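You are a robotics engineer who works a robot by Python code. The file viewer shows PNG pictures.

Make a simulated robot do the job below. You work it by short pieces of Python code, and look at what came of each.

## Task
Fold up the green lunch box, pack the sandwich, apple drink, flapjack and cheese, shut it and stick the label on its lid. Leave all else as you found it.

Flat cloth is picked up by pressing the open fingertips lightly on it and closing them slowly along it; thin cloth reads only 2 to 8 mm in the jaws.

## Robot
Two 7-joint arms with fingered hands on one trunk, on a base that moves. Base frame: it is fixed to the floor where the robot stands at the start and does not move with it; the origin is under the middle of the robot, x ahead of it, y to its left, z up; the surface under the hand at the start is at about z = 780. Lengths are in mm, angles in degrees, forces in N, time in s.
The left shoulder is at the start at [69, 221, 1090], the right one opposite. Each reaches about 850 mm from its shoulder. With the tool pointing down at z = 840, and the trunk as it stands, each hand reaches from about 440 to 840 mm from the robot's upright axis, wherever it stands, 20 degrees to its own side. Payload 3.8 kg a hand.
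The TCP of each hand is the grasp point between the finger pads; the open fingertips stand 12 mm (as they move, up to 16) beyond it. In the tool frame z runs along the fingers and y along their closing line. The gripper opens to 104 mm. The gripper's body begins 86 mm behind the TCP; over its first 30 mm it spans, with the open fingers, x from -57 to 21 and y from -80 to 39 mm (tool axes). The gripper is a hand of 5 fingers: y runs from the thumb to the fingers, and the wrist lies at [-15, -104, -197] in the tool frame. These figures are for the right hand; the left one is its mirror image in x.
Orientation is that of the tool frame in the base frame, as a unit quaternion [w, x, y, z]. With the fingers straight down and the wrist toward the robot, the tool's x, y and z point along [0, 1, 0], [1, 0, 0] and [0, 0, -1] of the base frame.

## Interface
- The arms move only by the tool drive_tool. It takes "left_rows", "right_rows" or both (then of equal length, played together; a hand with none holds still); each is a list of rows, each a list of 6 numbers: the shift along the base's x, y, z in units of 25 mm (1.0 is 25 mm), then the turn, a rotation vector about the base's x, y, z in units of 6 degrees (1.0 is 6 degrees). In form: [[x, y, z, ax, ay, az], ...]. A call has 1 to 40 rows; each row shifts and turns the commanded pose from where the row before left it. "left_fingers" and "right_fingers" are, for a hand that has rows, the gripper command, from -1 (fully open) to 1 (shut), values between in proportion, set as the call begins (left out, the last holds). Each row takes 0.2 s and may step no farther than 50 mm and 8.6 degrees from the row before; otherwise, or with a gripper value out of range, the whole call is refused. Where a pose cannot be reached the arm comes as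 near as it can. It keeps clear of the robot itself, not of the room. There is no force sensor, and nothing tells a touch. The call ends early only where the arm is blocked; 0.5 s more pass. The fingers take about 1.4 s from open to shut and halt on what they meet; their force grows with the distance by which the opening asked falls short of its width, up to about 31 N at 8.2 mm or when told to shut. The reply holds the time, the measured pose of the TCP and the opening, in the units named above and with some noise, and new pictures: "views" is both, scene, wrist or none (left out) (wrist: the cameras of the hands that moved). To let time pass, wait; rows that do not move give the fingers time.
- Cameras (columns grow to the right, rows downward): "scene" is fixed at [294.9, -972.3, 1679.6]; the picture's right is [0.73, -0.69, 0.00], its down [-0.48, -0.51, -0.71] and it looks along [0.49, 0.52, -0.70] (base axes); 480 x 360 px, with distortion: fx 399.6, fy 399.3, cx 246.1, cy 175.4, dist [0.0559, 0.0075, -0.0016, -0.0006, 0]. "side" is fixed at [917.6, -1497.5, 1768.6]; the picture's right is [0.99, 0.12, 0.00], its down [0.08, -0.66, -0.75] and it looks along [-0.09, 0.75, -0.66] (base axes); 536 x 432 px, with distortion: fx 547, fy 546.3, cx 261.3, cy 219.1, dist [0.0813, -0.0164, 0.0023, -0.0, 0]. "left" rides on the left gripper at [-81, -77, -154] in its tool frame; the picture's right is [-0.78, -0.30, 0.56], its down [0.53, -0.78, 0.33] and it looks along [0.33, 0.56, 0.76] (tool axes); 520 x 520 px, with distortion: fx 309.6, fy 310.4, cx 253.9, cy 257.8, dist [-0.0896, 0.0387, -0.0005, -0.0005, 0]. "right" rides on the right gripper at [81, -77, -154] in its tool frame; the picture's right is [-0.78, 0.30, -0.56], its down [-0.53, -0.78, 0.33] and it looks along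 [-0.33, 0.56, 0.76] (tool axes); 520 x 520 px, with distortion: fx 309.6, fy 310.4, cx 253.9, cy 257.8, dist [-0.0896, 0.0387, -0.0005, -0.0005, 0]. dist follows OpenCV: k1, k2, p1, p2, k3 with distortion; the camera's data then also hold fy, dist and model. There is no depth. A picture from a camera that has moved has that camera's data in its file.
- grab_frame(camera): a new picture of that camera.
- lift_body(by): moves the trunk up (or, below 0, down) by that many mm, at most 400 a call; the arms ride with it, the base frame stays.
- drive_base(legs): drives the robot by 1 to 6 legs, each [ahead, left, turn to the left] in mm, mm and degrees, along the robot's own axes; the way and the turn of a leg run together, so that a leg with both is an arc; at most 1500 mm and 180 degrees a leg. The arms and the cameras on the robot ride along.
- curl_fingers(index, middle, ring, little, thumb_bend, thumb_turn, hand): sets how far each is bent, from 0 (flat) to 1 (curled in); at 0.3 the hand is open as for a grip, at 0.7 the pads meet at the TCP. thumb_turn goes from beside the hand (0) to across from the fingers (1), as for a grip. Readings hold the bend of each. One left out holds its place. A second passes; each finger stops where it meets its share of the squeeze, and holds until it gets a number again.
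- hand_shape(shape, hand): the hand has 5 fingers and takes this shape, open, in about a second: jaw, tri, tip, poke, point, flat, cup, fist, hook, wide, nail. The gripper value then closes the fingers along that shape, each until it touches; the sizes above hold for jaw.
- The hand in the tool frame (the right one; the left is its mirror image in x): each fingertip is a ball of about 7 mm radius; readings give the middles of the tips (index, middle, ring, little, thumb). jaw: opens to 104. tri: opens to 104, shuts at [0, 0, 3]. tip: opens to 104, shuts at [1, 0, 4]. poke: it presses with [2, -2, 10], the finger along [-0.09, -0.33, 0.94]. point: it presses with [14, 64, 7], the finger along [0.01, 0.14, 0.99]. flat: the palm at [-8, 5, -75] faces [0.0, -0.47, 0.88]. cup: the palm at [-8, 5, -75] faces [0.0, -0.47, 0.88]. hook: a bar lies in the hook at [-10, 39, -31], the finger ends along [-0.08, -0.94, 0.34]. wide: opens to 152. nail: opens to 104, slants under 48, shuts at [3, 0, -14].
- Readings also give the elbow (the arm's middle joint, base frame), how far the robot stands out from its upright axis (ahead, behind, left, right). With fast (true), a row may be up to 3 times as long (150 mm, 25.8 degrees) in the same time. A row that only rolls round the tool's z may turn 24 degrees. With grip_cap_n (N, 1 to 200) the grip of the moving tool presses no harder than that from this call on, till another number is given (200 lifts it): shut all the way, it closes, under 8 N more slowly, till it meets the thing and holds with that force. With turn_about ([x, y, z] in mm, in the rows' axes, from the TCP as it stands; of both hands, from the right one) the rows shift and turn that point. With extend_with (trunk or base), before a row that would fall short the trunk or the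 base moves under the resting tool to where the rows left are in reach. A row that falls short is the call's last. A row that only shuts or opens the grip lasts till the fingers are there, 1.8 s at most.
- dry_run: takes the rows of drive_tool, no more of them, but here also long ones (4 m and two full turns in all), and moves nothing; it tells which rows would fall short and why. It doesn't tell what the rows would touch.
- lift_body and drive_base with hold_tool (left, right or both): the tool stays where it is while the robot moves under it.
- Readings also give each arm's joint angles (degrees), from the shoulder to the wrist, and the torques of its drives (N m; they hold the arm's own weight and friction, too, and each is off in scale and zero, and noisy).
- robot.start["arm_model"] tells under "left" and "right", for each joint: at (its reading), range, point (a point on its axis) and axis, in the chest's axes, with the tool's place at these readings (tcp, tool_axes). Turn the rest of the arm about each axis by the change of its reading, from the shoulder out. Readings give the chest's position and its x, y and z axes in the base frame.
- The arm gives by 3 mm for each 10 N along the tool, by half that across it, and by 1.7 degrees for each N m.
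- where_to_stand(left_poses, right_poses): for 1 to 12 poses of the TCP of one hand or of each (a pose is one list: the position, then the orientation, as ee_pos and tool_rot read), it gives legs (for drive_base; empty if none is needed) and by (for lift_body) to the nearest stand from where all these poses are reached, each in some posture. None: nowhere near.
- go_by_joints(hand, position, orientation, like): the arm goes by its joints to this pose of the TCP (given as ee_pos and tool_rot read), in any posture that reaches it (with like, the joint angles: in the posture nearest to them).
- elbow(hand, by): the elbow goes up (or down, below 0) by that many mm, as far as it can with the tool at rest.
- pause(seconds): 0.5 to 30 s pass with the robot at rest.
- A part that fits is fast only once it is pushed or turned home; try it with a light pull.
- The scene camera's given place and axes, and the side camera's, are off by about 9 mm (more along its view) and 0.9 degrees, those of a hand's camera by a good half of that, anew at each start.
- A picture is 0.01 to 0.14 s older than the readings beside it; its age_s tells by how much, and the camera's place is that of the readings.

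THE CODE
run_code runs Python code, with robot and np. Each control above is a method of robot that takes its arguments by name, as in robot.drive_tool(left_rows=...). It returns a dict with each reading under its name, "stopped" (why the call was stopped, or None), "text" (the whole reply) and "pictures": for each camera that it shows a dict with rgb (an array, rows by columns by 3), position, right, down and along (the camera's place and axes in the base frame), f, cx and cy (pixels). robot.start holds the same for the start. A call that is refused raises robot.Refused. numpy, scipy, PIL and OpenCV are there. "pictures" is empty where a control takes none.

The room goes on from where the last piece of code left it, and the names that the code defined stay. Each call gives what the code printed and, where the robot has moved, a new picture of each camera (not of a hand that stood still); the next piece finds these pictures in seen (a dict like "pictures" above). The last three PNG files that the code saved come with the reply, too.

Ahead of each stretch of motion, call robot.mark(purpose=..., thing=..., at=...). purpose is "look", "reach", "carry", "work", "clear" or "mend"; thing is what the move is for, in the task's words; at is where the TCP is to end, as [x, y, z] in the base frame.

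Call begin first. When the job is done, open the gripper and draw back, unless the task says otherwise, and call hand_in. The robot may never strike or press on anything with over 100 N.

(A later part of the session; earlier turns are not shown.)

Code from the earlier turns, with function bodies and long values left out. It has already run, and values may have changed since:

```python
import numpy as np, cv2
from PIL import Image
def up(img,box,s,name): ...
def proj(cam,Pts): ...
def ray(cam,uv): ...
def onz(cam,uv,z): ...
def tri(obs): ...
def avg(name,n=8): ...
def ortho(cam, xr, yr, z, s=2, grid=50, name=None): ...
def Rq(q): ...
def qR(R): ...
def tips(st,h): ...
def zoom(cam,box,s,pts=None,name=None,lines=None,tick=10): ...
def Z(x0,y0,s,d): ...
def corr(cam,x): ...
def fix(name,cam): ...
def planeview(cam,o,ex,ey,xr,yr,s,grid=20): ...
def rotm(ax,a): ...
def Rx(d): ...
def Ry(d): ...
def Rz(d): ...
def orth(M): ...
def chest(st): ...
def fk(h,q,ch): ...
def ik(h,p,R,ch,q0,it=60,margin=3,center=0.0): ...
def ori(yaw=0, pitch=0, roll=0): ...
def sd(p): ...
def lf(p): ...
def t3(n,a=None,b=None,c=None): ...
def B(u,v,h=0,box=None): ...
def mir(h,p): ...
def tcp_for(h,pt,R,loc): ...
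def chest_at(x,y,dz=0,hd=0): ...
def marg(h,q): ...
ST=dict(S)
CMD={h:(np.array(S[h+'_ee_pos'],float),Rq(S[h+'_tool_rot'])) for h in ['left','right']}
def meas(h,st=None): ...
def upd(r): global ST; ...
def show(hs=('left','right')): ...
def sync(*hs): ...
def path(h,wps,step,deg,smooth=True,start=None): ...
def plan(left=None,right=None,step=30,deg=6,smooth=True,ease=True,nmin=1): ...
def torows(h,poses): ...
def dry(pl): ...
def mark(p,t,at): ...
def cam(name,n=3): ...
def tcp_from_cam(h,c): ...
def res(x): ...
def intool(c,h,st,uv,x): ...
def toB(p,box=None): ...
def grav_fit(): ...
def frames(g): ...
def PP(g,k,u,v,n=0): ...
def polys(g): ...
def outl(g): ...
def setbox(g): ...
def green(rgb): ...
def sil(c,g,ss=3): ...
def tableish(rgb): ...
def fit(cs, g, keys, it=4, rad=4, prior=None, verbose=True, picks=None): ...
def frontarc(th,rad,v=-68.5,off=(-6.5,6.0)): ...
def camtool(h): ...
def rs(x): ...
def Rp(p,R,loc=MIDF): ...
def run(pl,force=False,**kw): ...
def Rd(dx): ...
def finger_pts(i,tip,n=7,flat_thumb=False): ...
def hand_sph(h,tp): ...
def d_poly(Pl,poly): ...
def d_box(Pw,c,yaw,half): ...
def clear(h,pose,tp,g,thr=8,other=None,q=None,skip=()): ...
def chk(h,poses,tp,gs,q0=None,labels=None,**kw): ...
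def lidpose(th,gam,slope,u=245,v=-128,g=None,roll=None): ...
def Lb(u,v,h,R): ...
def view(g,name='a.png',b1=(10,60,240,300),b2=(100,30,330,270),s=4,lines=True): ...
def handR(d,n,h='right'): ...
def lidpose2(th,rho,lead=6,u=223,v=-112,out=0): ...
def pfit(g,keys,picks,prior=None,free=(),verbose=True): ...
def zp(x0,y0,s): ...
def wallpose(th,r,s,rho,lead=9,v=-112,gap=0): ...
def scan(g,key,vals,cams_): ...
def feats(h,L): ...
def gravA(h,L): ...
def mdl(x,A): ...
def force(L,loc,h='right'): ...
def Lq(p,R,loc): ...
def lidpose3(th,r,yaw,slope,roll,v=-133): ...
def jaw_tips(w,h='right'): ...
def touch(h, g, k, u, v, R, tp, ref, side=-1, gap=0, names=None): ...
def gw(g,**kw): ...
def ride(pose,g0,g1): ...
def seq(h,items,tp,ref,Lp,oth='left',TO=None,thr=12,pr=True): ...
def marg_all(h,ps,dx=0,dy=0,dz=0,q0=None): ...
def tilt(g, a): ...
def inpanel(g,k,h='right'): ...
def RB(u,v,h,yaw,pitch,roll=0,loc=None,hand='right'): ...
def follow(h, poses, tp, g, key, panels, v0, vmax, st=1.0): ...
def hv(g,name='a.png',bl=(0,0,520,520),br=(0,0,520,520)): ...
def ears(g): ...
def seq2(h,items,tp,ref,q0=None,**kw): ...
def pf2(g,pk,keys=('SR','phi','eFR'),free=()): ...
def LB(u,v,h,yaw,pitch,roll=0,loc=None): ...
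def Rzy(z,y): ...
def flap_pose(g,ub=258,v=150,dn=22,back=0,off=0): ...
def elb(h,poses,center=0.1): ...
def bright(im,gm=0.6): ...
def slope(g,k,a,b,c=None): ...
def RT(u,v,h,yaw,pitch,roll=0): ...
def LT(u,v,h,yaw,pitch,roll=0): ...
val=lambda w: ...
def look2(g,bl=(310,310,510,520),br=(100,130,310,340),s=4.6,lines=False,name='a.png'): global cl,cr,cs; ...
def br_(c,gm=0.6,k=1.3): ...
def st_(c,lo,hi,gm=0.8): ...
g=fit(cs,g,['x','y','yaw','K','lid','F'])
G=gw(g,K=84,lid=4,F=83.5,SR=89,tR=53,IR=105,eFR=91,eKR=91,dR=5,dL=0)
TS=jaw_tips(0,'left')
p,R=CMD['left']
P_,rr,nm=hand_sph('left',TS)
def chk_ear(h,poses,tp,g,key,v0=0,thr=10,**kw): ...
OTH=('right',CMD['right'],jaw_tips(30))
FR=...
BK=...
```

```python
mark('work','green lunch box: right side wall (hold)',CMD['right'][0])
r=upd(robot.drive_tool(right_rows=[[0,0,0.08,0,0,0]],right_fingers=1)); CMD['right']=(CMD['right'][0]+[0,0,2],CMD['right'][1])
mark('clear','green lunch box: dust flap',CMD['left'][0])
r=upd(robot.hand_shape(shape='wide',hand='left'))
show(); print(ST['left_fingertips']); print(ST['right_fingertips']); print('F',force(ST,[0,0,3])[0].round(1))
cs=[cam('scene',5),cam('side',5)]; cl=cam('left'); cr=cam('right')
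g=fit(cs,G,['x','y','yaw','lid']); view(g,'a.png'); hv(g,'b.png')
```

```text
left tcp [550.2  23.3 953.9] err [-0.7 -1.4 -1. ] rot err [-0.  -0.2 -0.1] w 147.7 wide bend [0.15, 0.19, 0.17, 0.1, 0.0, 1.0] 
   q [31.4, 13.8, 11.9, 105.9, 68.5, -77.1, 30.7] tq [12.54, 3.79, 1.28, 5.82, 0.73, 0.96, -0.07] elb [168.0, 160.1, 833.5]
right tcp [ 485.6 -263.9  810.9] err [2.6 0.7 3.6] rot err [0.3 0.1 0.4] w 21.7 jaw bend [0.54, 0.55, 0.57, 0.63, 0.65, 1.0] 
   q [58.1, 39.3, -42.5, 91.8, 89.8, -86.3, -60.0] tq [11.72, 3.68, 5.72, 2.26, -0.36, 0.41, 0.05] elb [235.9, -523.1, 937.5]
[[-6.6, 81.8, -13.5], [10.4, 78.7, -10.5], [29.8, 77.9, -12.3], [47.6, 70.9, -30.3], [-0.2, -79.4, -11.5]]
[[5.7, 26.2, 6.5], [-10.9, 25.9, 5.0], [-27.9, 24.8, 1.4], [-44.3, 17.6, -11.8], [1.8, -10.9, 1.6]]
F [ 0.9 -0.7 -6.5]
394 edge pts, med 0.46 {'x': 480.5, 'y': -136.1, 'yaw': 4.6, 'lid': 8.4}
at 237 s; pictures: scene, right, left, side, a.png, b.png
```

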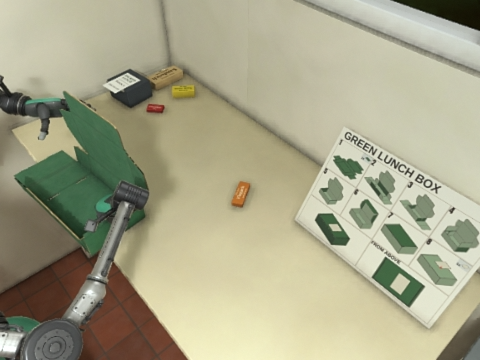

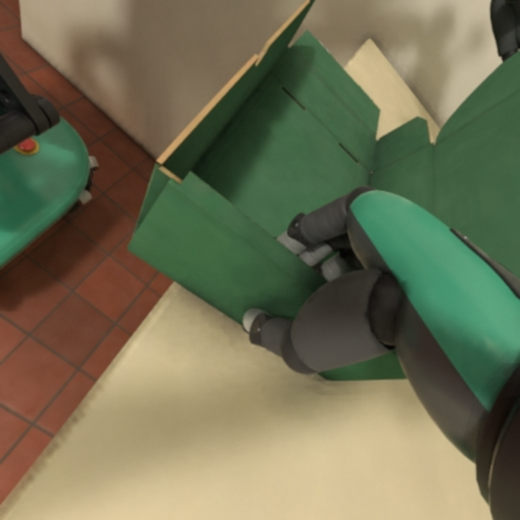

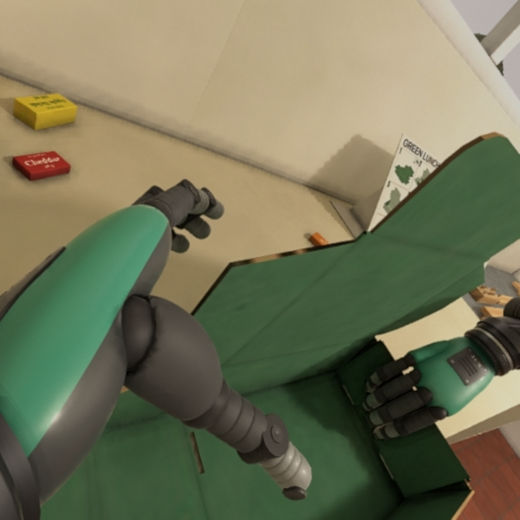

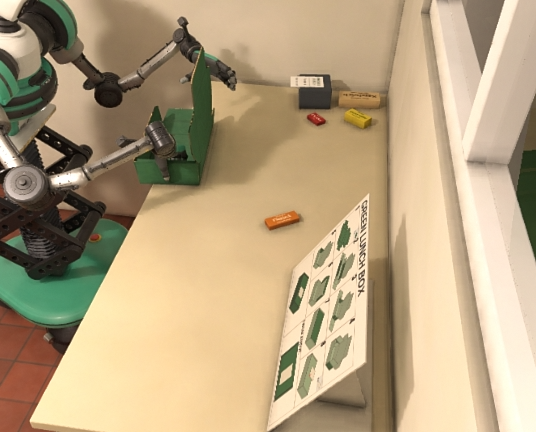

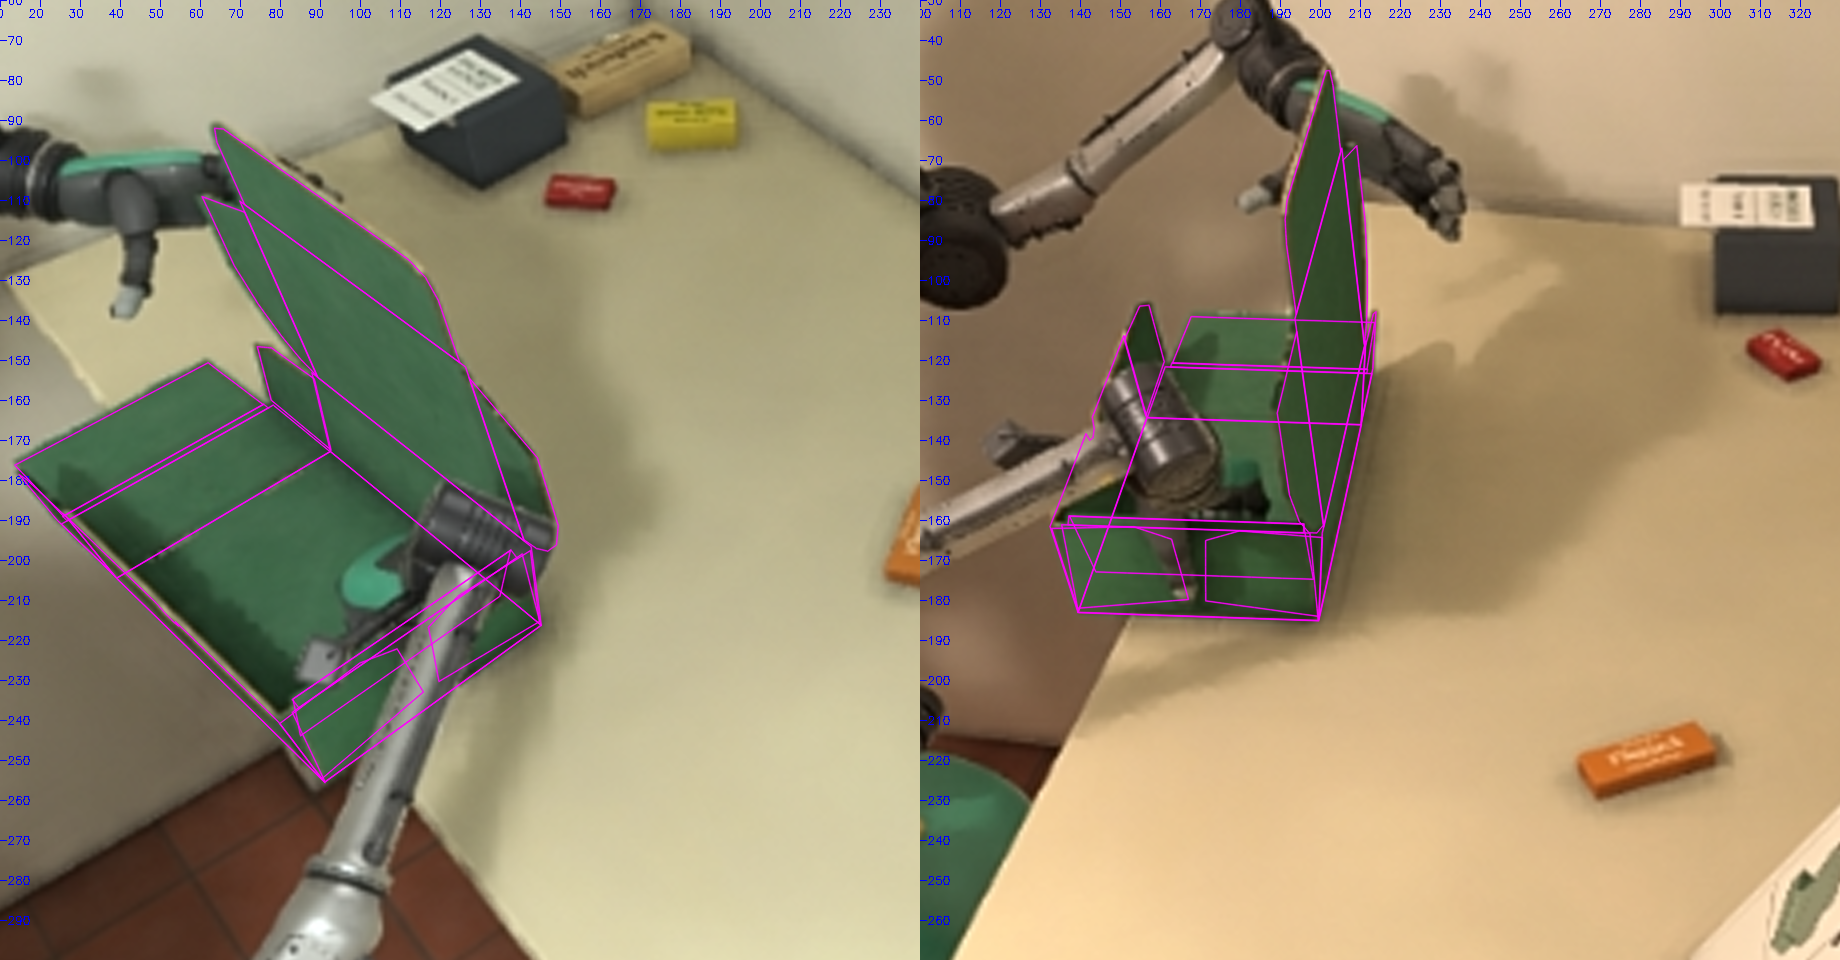

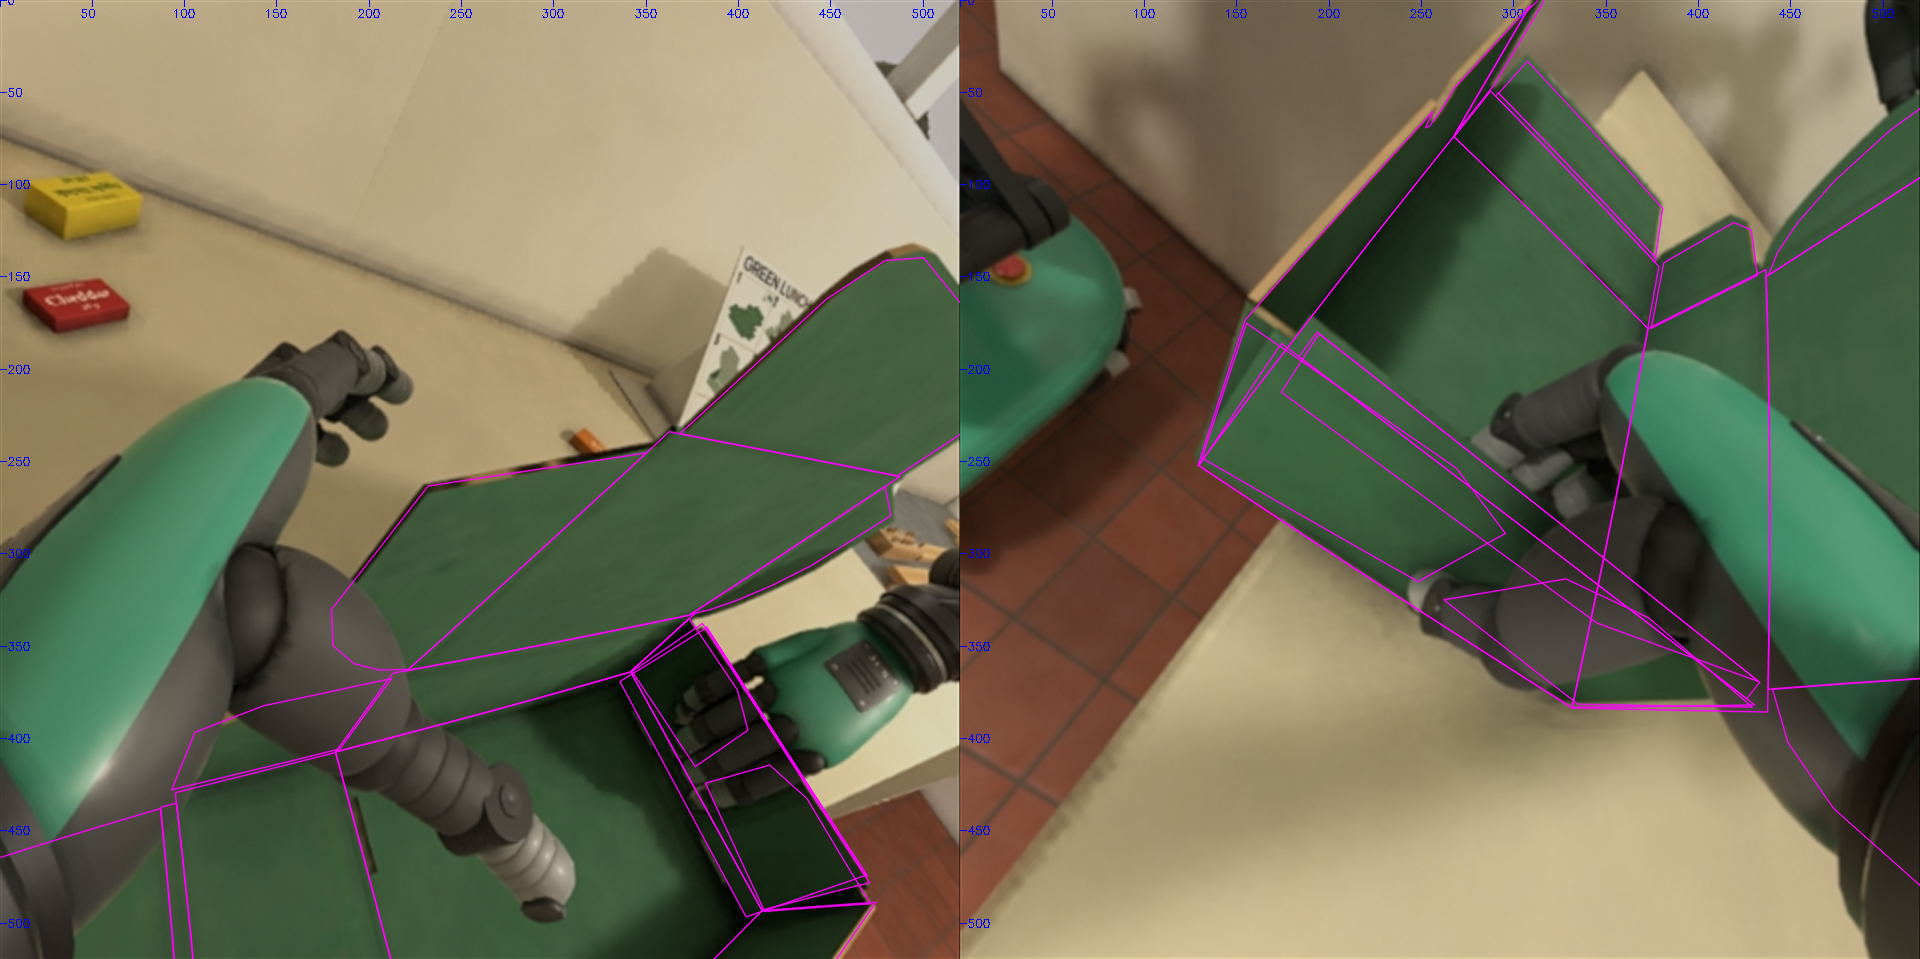

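```python
G=gw(g); setbox(G)
cl=cam('left',12); cr=cam('right',8)
a=zoom(st_(cl,5,110,0.7),(320,325,490,520),5,tick=10); b=zoom(st_(cr,10,200,0.7),(140,135,210,205),13.93,tick=5)
n=min(len(a),len(b)); Image.fromarray(np.hstack([a[:n],b[:n]])).save('a.png')
print('tips',np.array([toB(t) for t in tips(ST,'right')]).round(0))
print(robot.dry_run(right_rows=[[0,0,0,0,0,0]])['text'], tips(ST,'right').round(0))
```

```text
tips [[ -12. -102.   25.]
 [   4. -101.   27.]
 [  21. -102.   30.]
 [  38. -108.   43.]
 [  -7. -139.   30.]]
every row is in reach
right fingertips at the last pose, as now bent (base frame): [[476.0, -239.0, 802.0], [493.0, -237.0, 804.0], [510.0, -237.0, 807.0], [527.0, -241.0, 820.0], [485.0, -275.0, 806.0]] [[ 477. -239.  805.]
 [ 493. -237.  806.]
 [ 510. -236.  810.]
 [ 527. -241.  823.]
 [ 485. -275.  809.]]
at 237 s; pictures: scene, side, a.png
```

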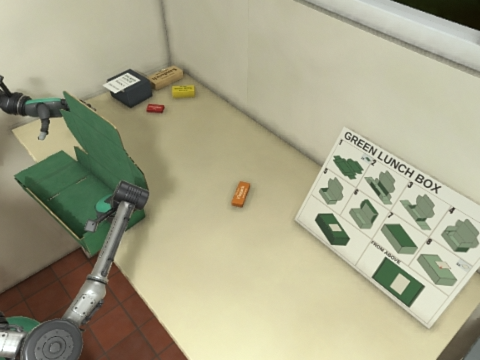

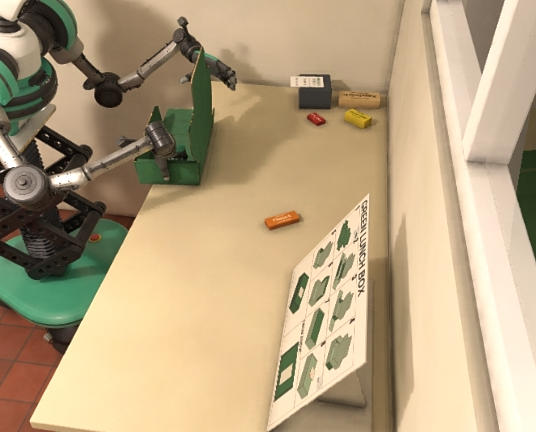

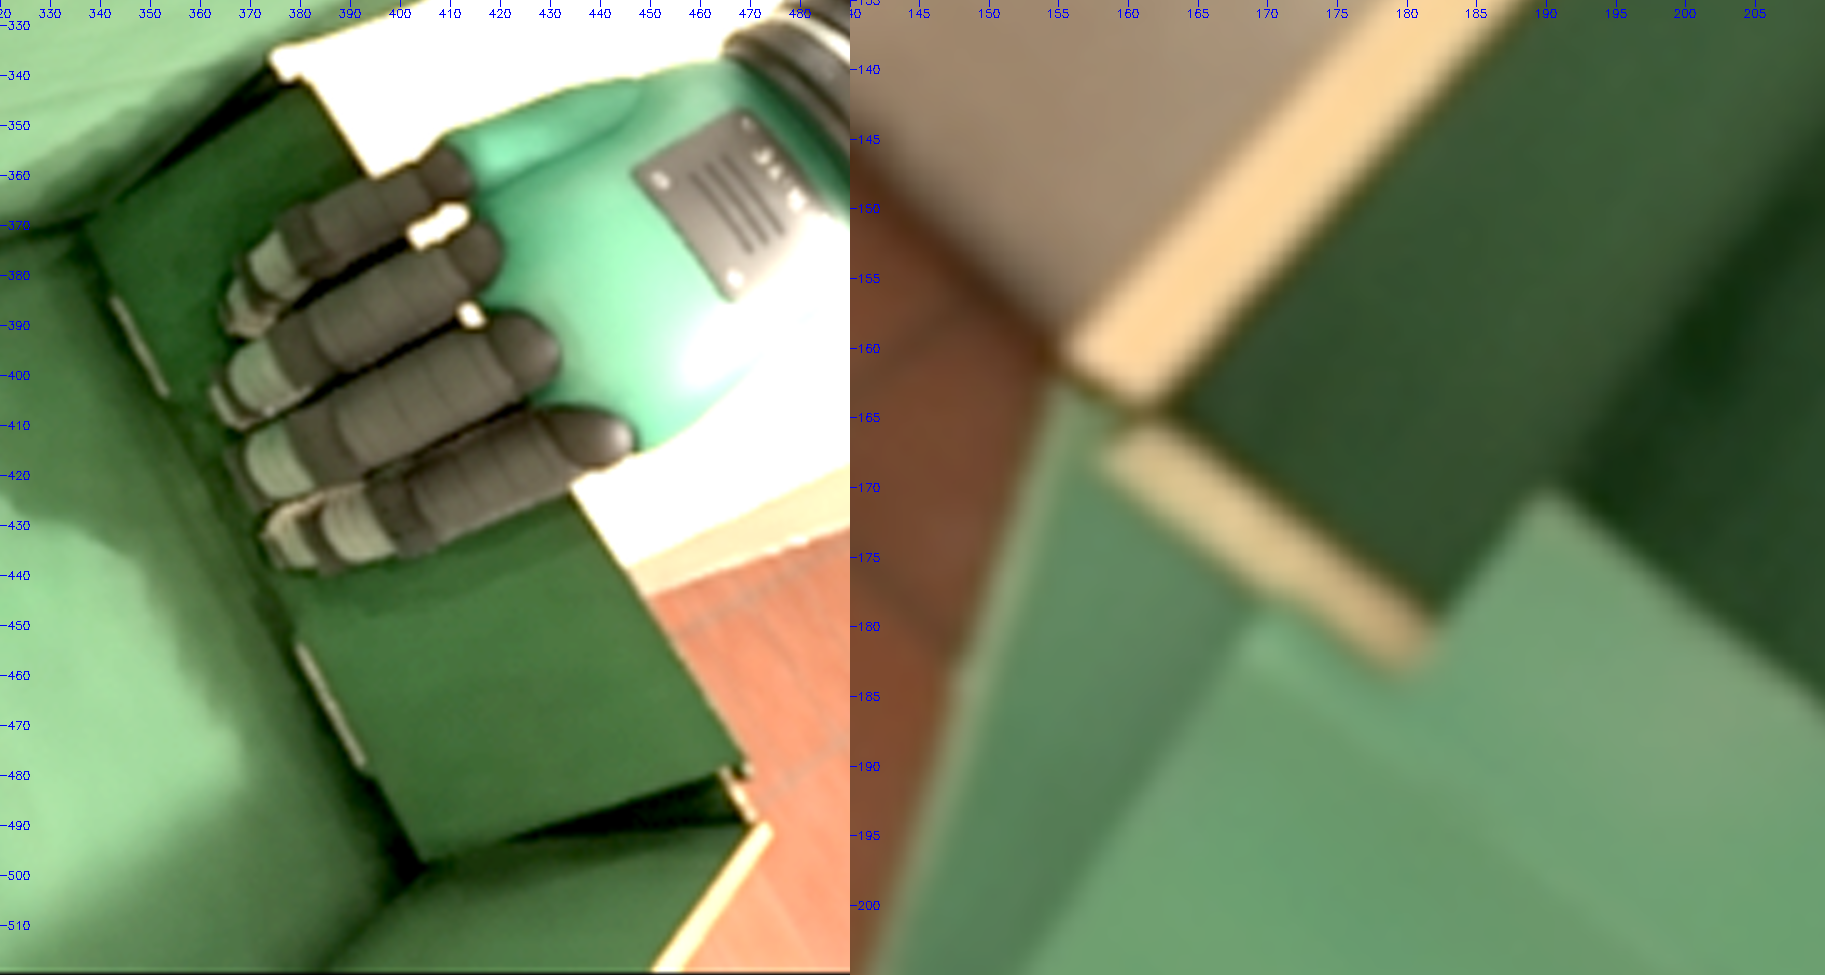

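```python
G=gw(G,K=86,lid=6)
TW=np.array(ST['left_fingertips'])
def wide_tips(w):
    if w<=104: return jaw_tips(w,'left')
    f=(w-104)/(148-104); return jaw_tips(104,'left')*(1-f)+TW*f
wval=lambda w:1-2*w/152
T60=wide_tips(60); th=T60[4]*[-1,1,1]
def LTH(u,v,h,yaw,pitch,roll): return RB(u,v,h,yaw,pitch,roll,loc=th,hand='left')
OTH=('right',CMD['right'],jaw_tips(25))
p,R=CMD['left']
AP=[LT(80,205,182,0,0,-60),LT(10,232,130,-5,0,-38),LTH(-100,228,72,-10,0,-20)]
FR=[LTH(-112,212,52,-12,0,-16),LTH(-102,199,47,-15,0,-15),LTH(-72,192,46,-20,0,-15),LTH(-43,169,46,-30,0,-15),LTH(-28,136,46,-40,0,-15),LTH(-29,108,46,-48,0,-15),LTH(-38,88,46,-52,0,-15)]
chk('left',AP,T60,G,thr=22,other=OTH)
chk_ear('left',FR,T60,G,'eFL',other=OTH,thr=14); print(elb('left',AP+FR))
```

```text
0 ok m35(j4) dL/idx8:19
1 ok m21(j4) 
2 ok m5(j4) eFL/th8:13
0[eFL th8 -141,212,-18 d9] ok m2(j4) 
1[eFL th8 -135,199,-10 d1] ok m5(j4) 
1[eFL th6 -155,200,16 d6] ok m12(j4) 
1[eFL th6 -151,179,47 d36] ok m22(j4) 
1[eFL th7 -137,143,63 d53] ok m29(j4) 
1[eFL th6 -149,119,65 d55] ok m32(j4) 
1[eFL th6 -150,99,57 d54] ok m33(j4) 
219/854(m35) 281/875(m21) 311/901(m5) 323/916(m2) 331/928(m5) 330/934(m12) 313/928(m22) 289/924(m29) 273/925(m32) 266/927(m33)
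at 237 s; pictures: none, as the robot has not moved
```

```python
def dense(h,W,step=8,deg=3,start=None):
    L,f=path(h,W,step,deg,True,start); n=int(np.ceil(L)); P_,R_=f(np.linspace(0,1,n+1)[1:]); return list(zip(P_,R_))
def chk_sweep(h,W,tp,g,key,start=None,every=4,thr=10,panels=None,v0=0,**kw):
    D=dense(h,W,6,3,start); fo=follow(h,D,tp,g,key,panels or [key],v0,150); idx=list(range(len(D)-1,-1,-every))[::-1]
    gs=[gw(g,**{key:float(fo[i].split('[')[0])}) for i in idx]
    chk(h,[D[i] for i in idx],tp,gs,labels=[fo[i]+str(toB(D[i][0]).round(0)) for i in idx],thr=thr,skip=tuple(panels or [key]),**kw)
AP=[LT(80,205,182,0,0,-60),LT(10,230,130,-5,-6,-40),LTH(-98,230,72,-10,-12,-24)]
FR=[LTH(-114,213,54,-12,-14,-22),LTH(-103,198,48,-15,-14,-20),LTH(-73,190,47,-20,-12,-18),LTH(-44,168,47,-30,-8,-15),LTH(-28,136,47,-40,-4,-15),LTH(-29,108,47,-48,0,-15),LTH(-38,88,47,-52,0,-15)]
chk_sweep('left',AP+FR,T60,G,'eFL',other=OTH,thr=14); print(elb('left',AP+FR))
```

```text
0[eFL th7 -254,190,148 d167][ 83. 183. 181.] ok m37(j4) 
0[eFL th8 -249,198,150 d167][ 81. 203. 182.] ok m35(j4) 
0[eFL th8 -246,209,140 d158][ 71. 213. 177.] ok m35(j4) dL/idx8:13
0[eFL th8 -235,219,120 d137][ 53. 221. 164.] ok m33(j4) dL/idx8:11
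0[eFL th8 -220,227,96 d112][ 30. 227. 146.] ok m30(j4) 
0[eFL th8 -207,232,73 d88][  9. 230. 130.] ok m26(j4) 
0[eFL th8 -195,234,53 d67][-10. 231. 115.] ok m23(j4) 
0[eFL th8 -182,234,32 d45][-29. 229.  99.] ok m20(j4) 
0[eFL th8 -170,233,13 d26][-47. 227.  84.] ok m17(j4) 
0[eFL th8 -157,229,-4 d13][-63. 222.  68.] ok m15(j4) wallL/elbow:9
0[eFL th8 -145,216,-19 d11][-76. 208.  53.] ok m13(j4) wallL/elbow:9
0[eFL th7 -148,203,-11 d1][-68. 188.  45.] ok m15(j4) SL/ring8:13
18[eFL th8 -133,193,-9 d0][-46. 180.  45.] ok m20(j4) 
39[eFL th8 -130,192,-9 d0][-26. 168.  46.] ok m24(j4) 
60[eFL th8 -128,191,-9 d0][-11. 149.  48.] ok m27(j4) 
80[eFL th8 -127,193,-9 d0][ -1. 128.  49.] ok m30(j4) 
99[eFL th8 -126,193,-10 d1][  1. 104.  51.] ok m32(j4) 
117[eFL th8 -126,195,-10 d1][-3. 81. 53.] ok m32(j4) 
135[eFL th8 -127,197,-10 d1][-14.  60.  53.] ok m33(j4) 
219/854(m35) 287/885(m27) 326/922(m15) 338/941(m13) 337/949(m15) 327/947(m21) 308/942(m27) 289/938(m31) 280/935(m32) 271/936(m33)
at 237 s; pictures: none, as the robot has not moved
```

```python
st0=dict(ST); pr0=meas('right'); pl0=meas('left')
mark('carry','green lunch box (room for the left elbow)',pr0[0]+[0,-110,0])
r=upd(robot.drive_base(legs=[[0,-110,0]])); print(r['text'].split('\n')[0], ST['robot x, y, heading'])
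def rebase(st0):
    a=np.array(st0['robot x, y, heading'],float); b=np.array(ST['robot x, y, heading'],float); Rd=Rz(b[2]-a[2])
    f=lambda p:np.array([b[0],b[1],0])+Rd@(np.array(p)-[a[0],a[1],0])
    for h in CMD: CMD[h]=(f(CMD[h][0]),Rd@CMD[h][1])
    return f,b[2]-a[2]
f,dy=rebase(st0); show()
c=f([G['x'],G['y'],0]); g=gw(G,x=c[0],y=c[1],yaw=G['yaw']+dy)
cs=[cam('scene',5),cam('side',5)]
g=fit(cs,g,['x','y','yaw','lid']); view(g,'a.png',b1=(10,70,240,310),b2=(90,40,320,280)); print('F',force(ST,[0,0,3])[0].round(1))
```

```text
clock: 239.0 [-26.8, -247.0, 0.0]
left tcp [551.2 -87.6 955.1] err [10.2  0.1  0.2] rot err [-0.  -0.2 -0.1] w 151.7 wide bend [0.14, 0.16, 0.13, 0.0, 0.0, 1.0] 
   q [31.4, 13.8, 11.9, 105.9, 68.5, -77.1, 30.7] tq [12.23, 2.83, 1.45, 6.27, 0.74, 0.88, -0.09] elb [168.3, 52.1, 833.2]
right tcp [ 486.5 -375.6  811.1] err [13.4  1.4  3.8] rot err [0.6 0.  0.2] w 21.0 jaw bend [0.54, 0.55, 0.58, 0.63, 0.65, 1.0] 
   q [57.9, 39.3, -42.4, 91.8, 89.8, -86.0, -59.9] tq [12.34, 3.19, 5.47, 2.31, -0.26, -0.2, -0.01] elb [234.8, -637.7, 938.9]
427 edge pts, med 0.72 {'x': 489.4, 'y': -246.3, 'yaw': 1.6, 'lid': 6.1}
F [-0.4 -2.2 -6.1]
at 239 s; pictures: scene, right, left, side, a.png
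```

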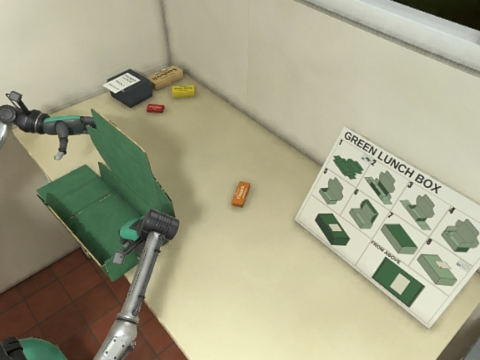

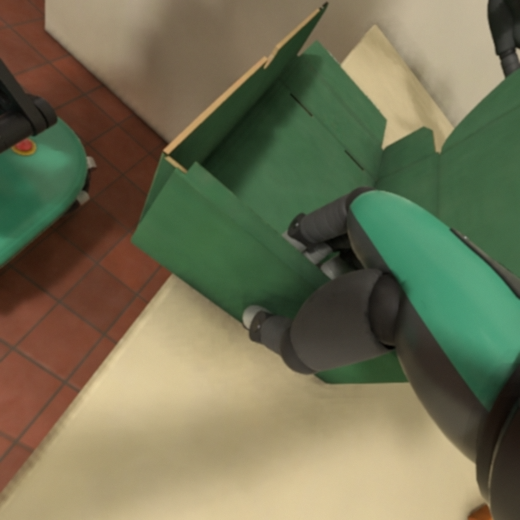

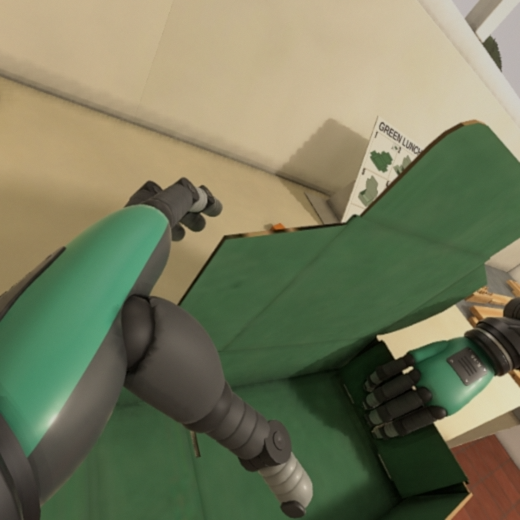

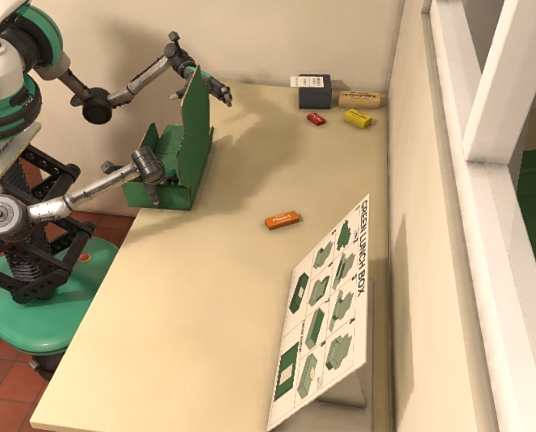

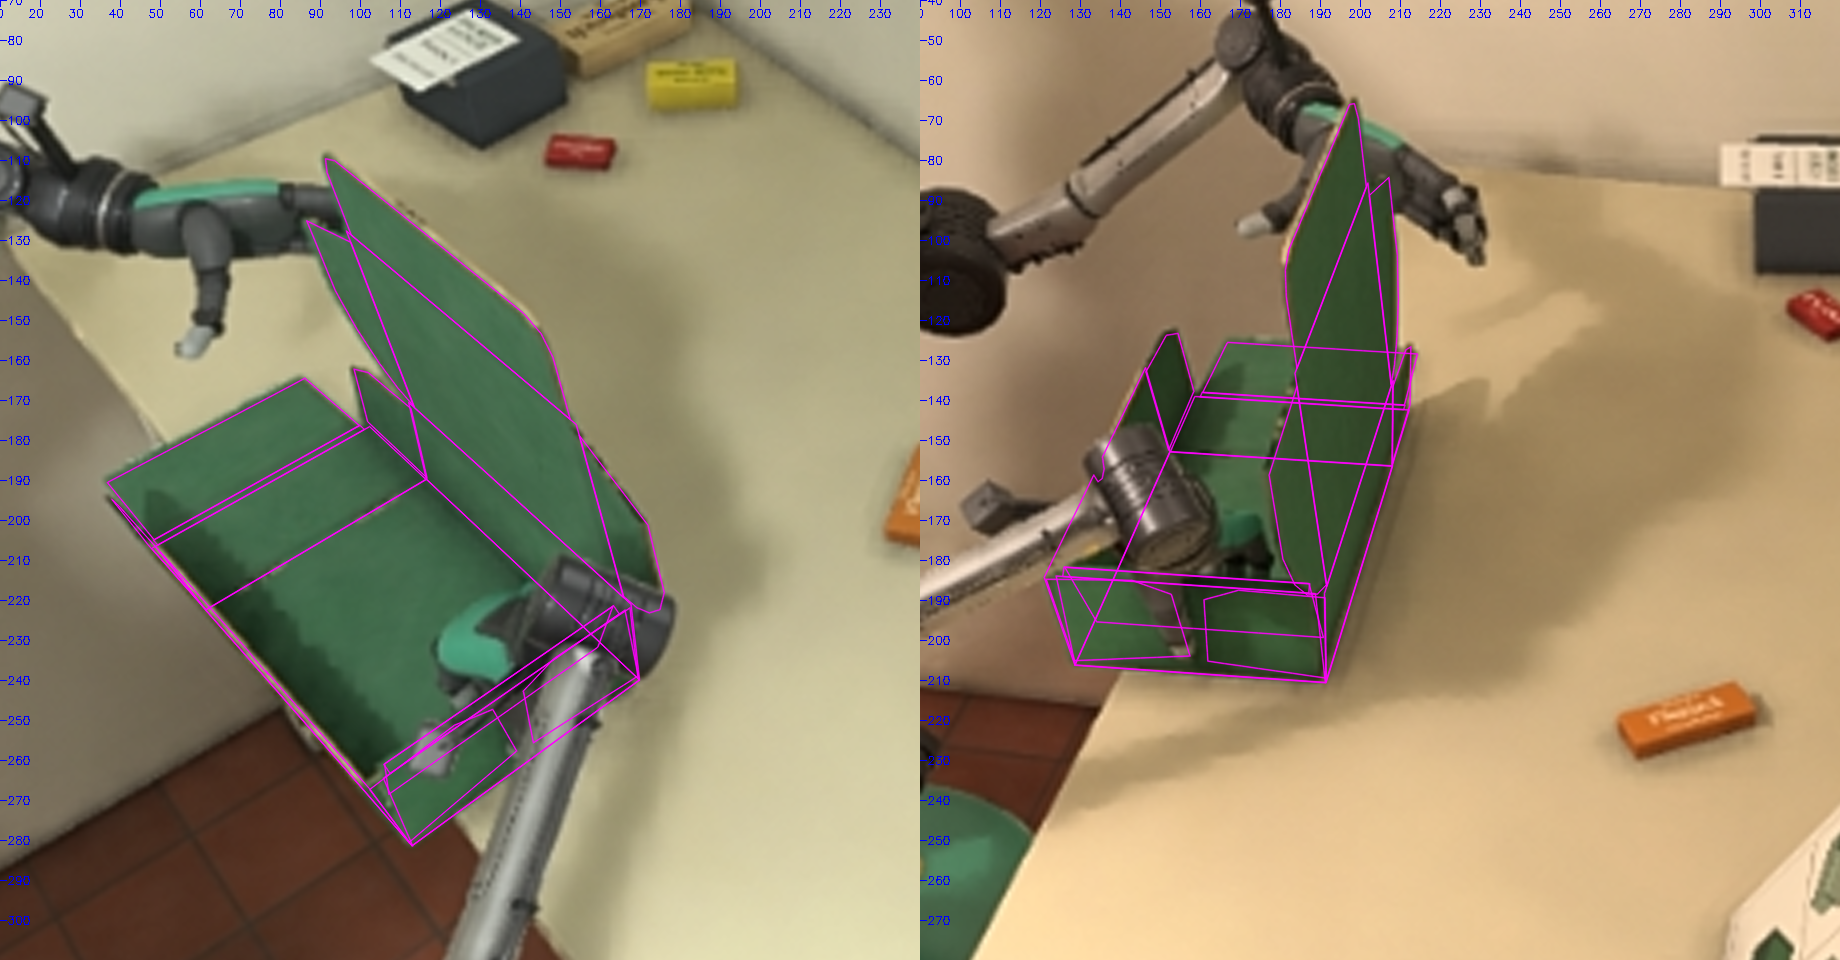

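```python
CMD['right']=(CMD['right'][0]+[10.6,0.3,0],CMD['right'][1]); CMD['left']=(CMD['left'][0]+[10.6,0.8,0],CMD['left'][1]); show(); print(ST['chest position'],st0['chest position'])
g=fit(cs,g,['x','y','yaw','lid'],rad=3); g=fit(cs,g,['x','y','yaw','lid','F'],rad=3)
cl=cam('left'); cr=cam('right'); hv(g,'b.png')
G=gw(g); setbox(G); print('tips',np.array([toB(t) for t in tips(ST,'right')]).round(0))
TW=np.array(ST['left_fingertips']); print(TW)
OTH=('right',CMD['right'],jaw_tips(25))
print(toB(CMD['left'][0]))
AP=[LT(62,208,180,0,0,-60),LT(0,230,128,-5,-6,-40),LTH(-98,230,72,-10,-10,-24)]
FR=[LTH(-114,213,54,-12,-12,-22),LTH(-103,198,48,-15,-12,-20),LTH(-73,190,47,-20,-10,-18),LTH(-44,168,47,-30,-7,-15),LTH(-28,136,47,-40,-4,-15),LTH(-29,108,47,-48,0,-15),LTH(-38,90,47,-52,0,-15)]
chk_sweep('left',AP+FR,T60,G,'eFL',other=OTH,thr=20); print(elb('left',AP+FR))
```

```text
left tcp [551.2 -87.6 955.1] err [-0.4 -0.7  0.2] rot err [-0.  -0.2 -0.1] w 151.7 wide bend [0.14, 0.16, 0.13, 0.0, 0.0, 1.0] 
   q [31.4, 13.8, 11.9, 105.9, 68.5, -77.1, 30.7] tq [12.23, 2.83, 1.45, 6.27, 0.74, 0.88, -0.09] elb [168.3, 52.1, 833.2]
right tcp [ 486.5 -375.6  811.1] err [2.8 1.1 3.8] rot err [0.6 0.  0.2] w 21.0 jaw bend [0.54, 0.55, 0.58, 0.63, 0.65, 1.0] 
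   q [57.9, 39.3, -42.4, 91.8, 89.8, -86.0, -59.9] tq [12.34, 3.19, 5.47, 2.31, -0.26, -0.2, -0.01] elb [234.8, -637.7, 938.9]
[8.8, -246.5, 1099.3] [8.0, -133.7, 1098.4]
425 edge pts, med 0.74 {'x': 489.5, 'y': -246.3, 'yaw': 1.6, 'lid': 6.1}
415 edge pts, med 0.5 {'x': 488.4, 'y': -246.2, 'yaw': 1.5, 'lid': 5.8, 'F': 83.7}
tips [[ -14. -103.   26.]
 [   3. -102.   27.]
 [  21. -103.   31.]
 [  38. -107.   44.]
 [  -7. -139.   31.]]
[[ -7.5  83.2 -15.4]
 [ 11.2  83.  -12.6]
 [ 27.2  84.  -17.5]
 [ 45.7  77.5 -38.4]
 [ -0.4 -84.2 -15.4]]
[ 67.2 157.7 175.6]
0[eFL th7 -252,171,131 d151][ 67. 165. 177.] ok m38(j4) dL/idx8:5
0[eFL th7 -255,198,130 d153][ 66. 193. 180.] ok m38(j4) dL/idx8:3
0[eFL th8 -250,204,130 d151][ 61. 209. 180.] ok m38(j4) dL/idx8:4
0[eFL th8 -243,215,117 d138][ 49. 218. 172.] ok m38(j4) dL/idx8:10
0[eFL th8 -229,224,95 d115][ 29. 225. 154.] ok m35(j4) 
0[eFL th8 -213,230,72 d90][  8. 229. 135.] ok m32(j4) 
0[eFL th8 -199,233,52 d69][-10. 230. 119.] ok m29(j4) 
0[eFL th8 -185,233,32 d47][-29. 229. 103.] ok m26(j4) 
0[eFL th8 -171,232,13 d27][-46. 227.  86.] ok m22(j4) 
0[eFL th8 -158,230,-3 d14][-62. 223.  71.] ok m19(j4) 
0[eFL th8 -145,217,-19 d11][-76. 209.  55.] ok m17(j4) 
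0[eFL th7 -148,204,-13 d3][-69. 190.  46.] ok m19(j4) SL/ring8:15 tL/ring8:17 IL/ring8:20 table/ring8:18
17[eFL th8 -133,193,-10 d1][-48. 181.  46.] ok m23(j4) SL/ring8:17 table/ring8:19
38[eFL th8 -130,192,-10 d1][-27. 170.  47.] ok m27(j4) SL/ring8:19
59[eFL th8 -128,191,-10 d1][-12. 151.  48.] ok m31(j4) 
79[eFL th8 -127,192,-10 d1][ -1. 129.  49.] ok m34(j4) eKL/lit5:19 dL/palm:19
98[eFL th8 -126,193,-10 d1][  1. 106.  51.] ok m36(j4) K/lit5:16 lid/lit4:16 eKL/lit4:18 dL/palm:15
116[eFL th8 -127,195,-10 d1][-2. 82. 53.] ok m37(j4) lid/palm:19
134[eFL th8 -128,195,-10 d1][-14.  62.  53.] ok m37(j4) 
109/859(m36) 174/890(m31) 211/922(m19) 221/938(m17) 220/945(m19) 209/943(m25) 189/940(m31) 169/938(m36) 160/936(m37) 154/938(m37)
at 239 s; pictures: b.png
```

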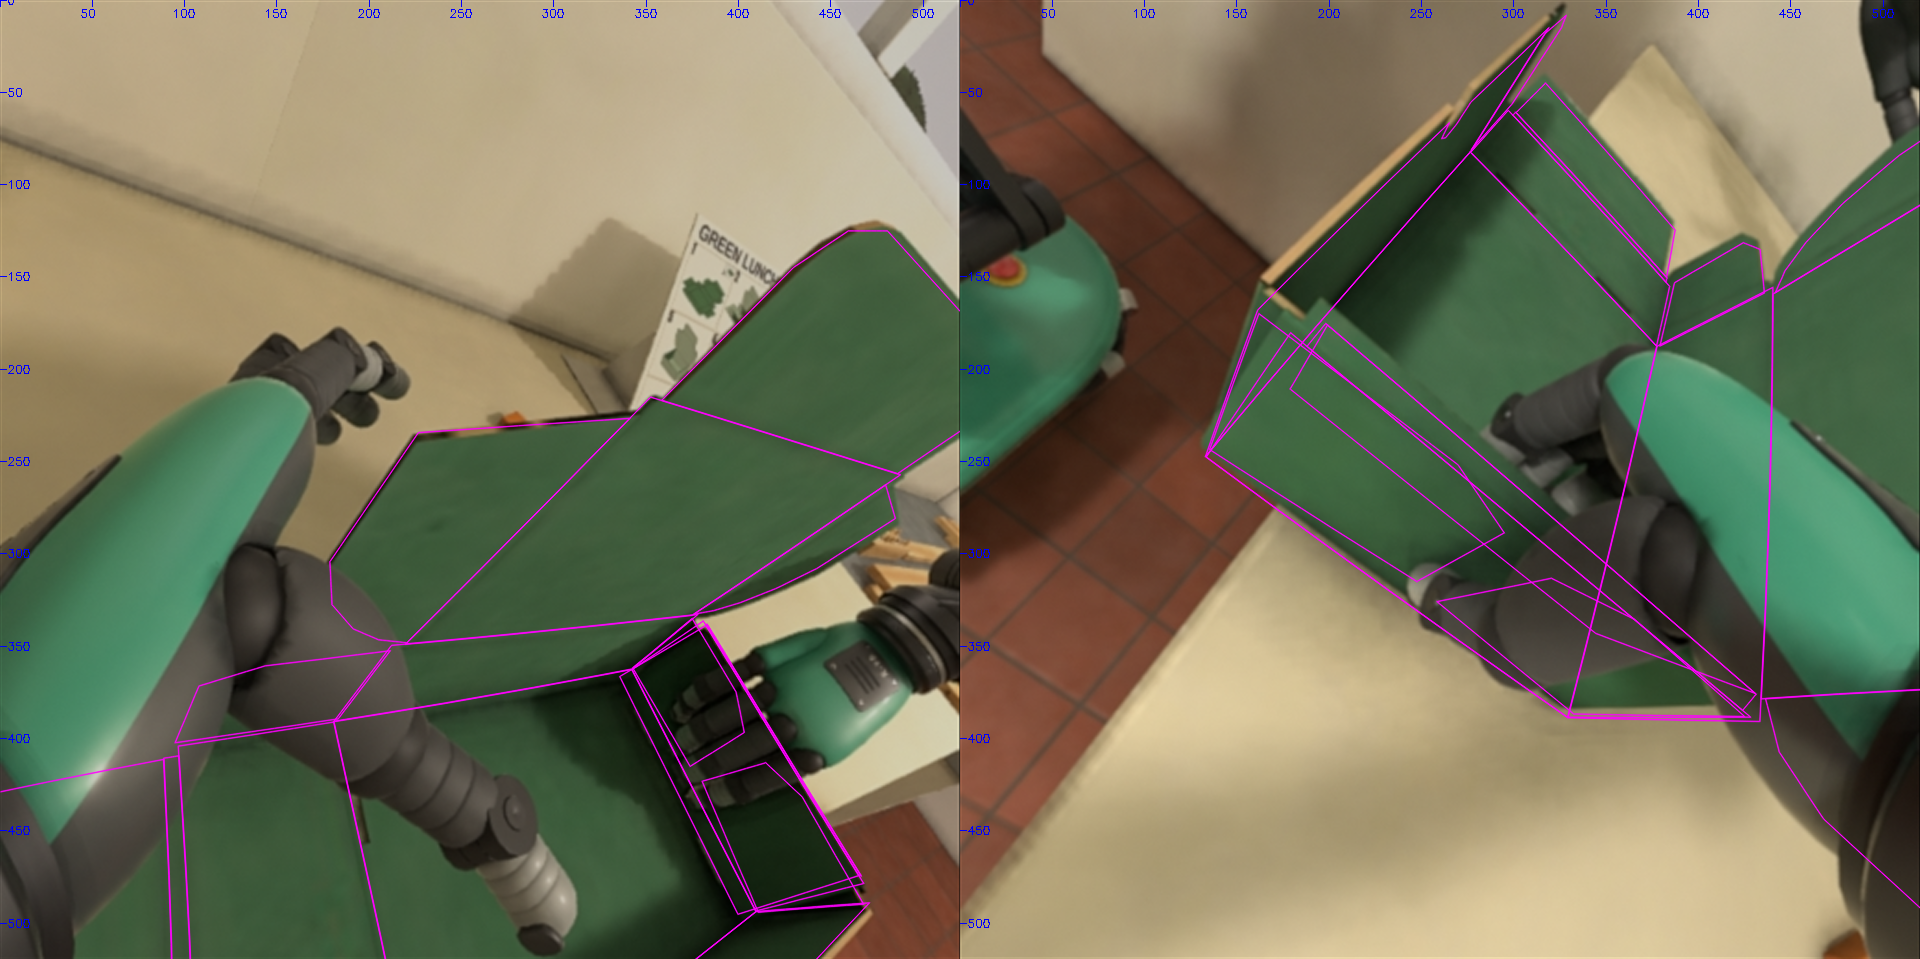

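```python
AP=[LT(78,214,180,0,0,-60),LT(5,232,130,-5,-6,-40),LTH(-98,231,72,-10,-10,-24)]
def chain(h,parts):
    # several stretches with their own speeds, played as one run
    keep=CMD[h]; out=[]
    for W,kw in parts:
        pl=plan(**{h:W},**kw); out+=pl[h]; CMD[h]=pl[h][-1]
    CMD[h]=keep; return {h:out}
pl=chain('left',[(AP+FR[:1],dict(step=36,deg=7)),(FR[1:],dict(step=24,deg=6))]); print(len(pl['left']))
mark('work','green lunch box: left front ear',FR[-1][0])
run(pl,left_fingers=wval(60))
show(); print(ST['left_fingertips'])
cs=[cam('scene',5),cam('side',5)]; cl=cam('left'); cr=cam('right')
g=fit(cs,gw(G,eFL=132),['x','y','yaw','lid']); VB=dict(b1=(10,70,240,310),b2=(90,40,320,280)); view(g,'a.png',**VB); hv(g,'b.png')
```

```text
19
left tcp [ 470.8 -182.8  831.6] err [-2.5  2.2 -0.5] rot err [ 0.2 -0.2  0. ] w 59.4 wide bend [0.47, 0.47, 0.47, 0.47, 0.47, 1.0] 
   q [40.5, 23.7, -22.9, 107.5, 59.1, -88.7, -6.4] tq [12.34, 0.25, 4.39, 5.24, 0.61, 0.84, 0.01] elb [205.0, 83.5, 864.8]
right tcp [ 486.7 -375.3  811.3] err [3.  1.4 4. ] rot err [ 0.8  0.  -0.1] w 20.9 jaw bend [0.54, 0.56, 0.58, 0.64, 0.65, 1.0] 
   q [57.8, 39.4, -42.3, 91.9, 89.8, -85.9, -59.8] tq [14.08, 1.69, 6.61, 3.31, 0.65, 0.28, -0.03] elb [235.6, -639.1, 940.8]
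[[-6.0, 36.8, 5.0], [10.6, 36.9, 3.7], [27.1, 38.0, 0.0], [42.2, 39.9, -13.4], [-0.6, -37.1, 2.5]]
380 edge pts, med 0.55 {'x': 489.4, 'y': -246.3, 'yaw': 1.6, 'lid': 6.1}
at 243 s; pictures: scene, left, side, a.png, b.png
```

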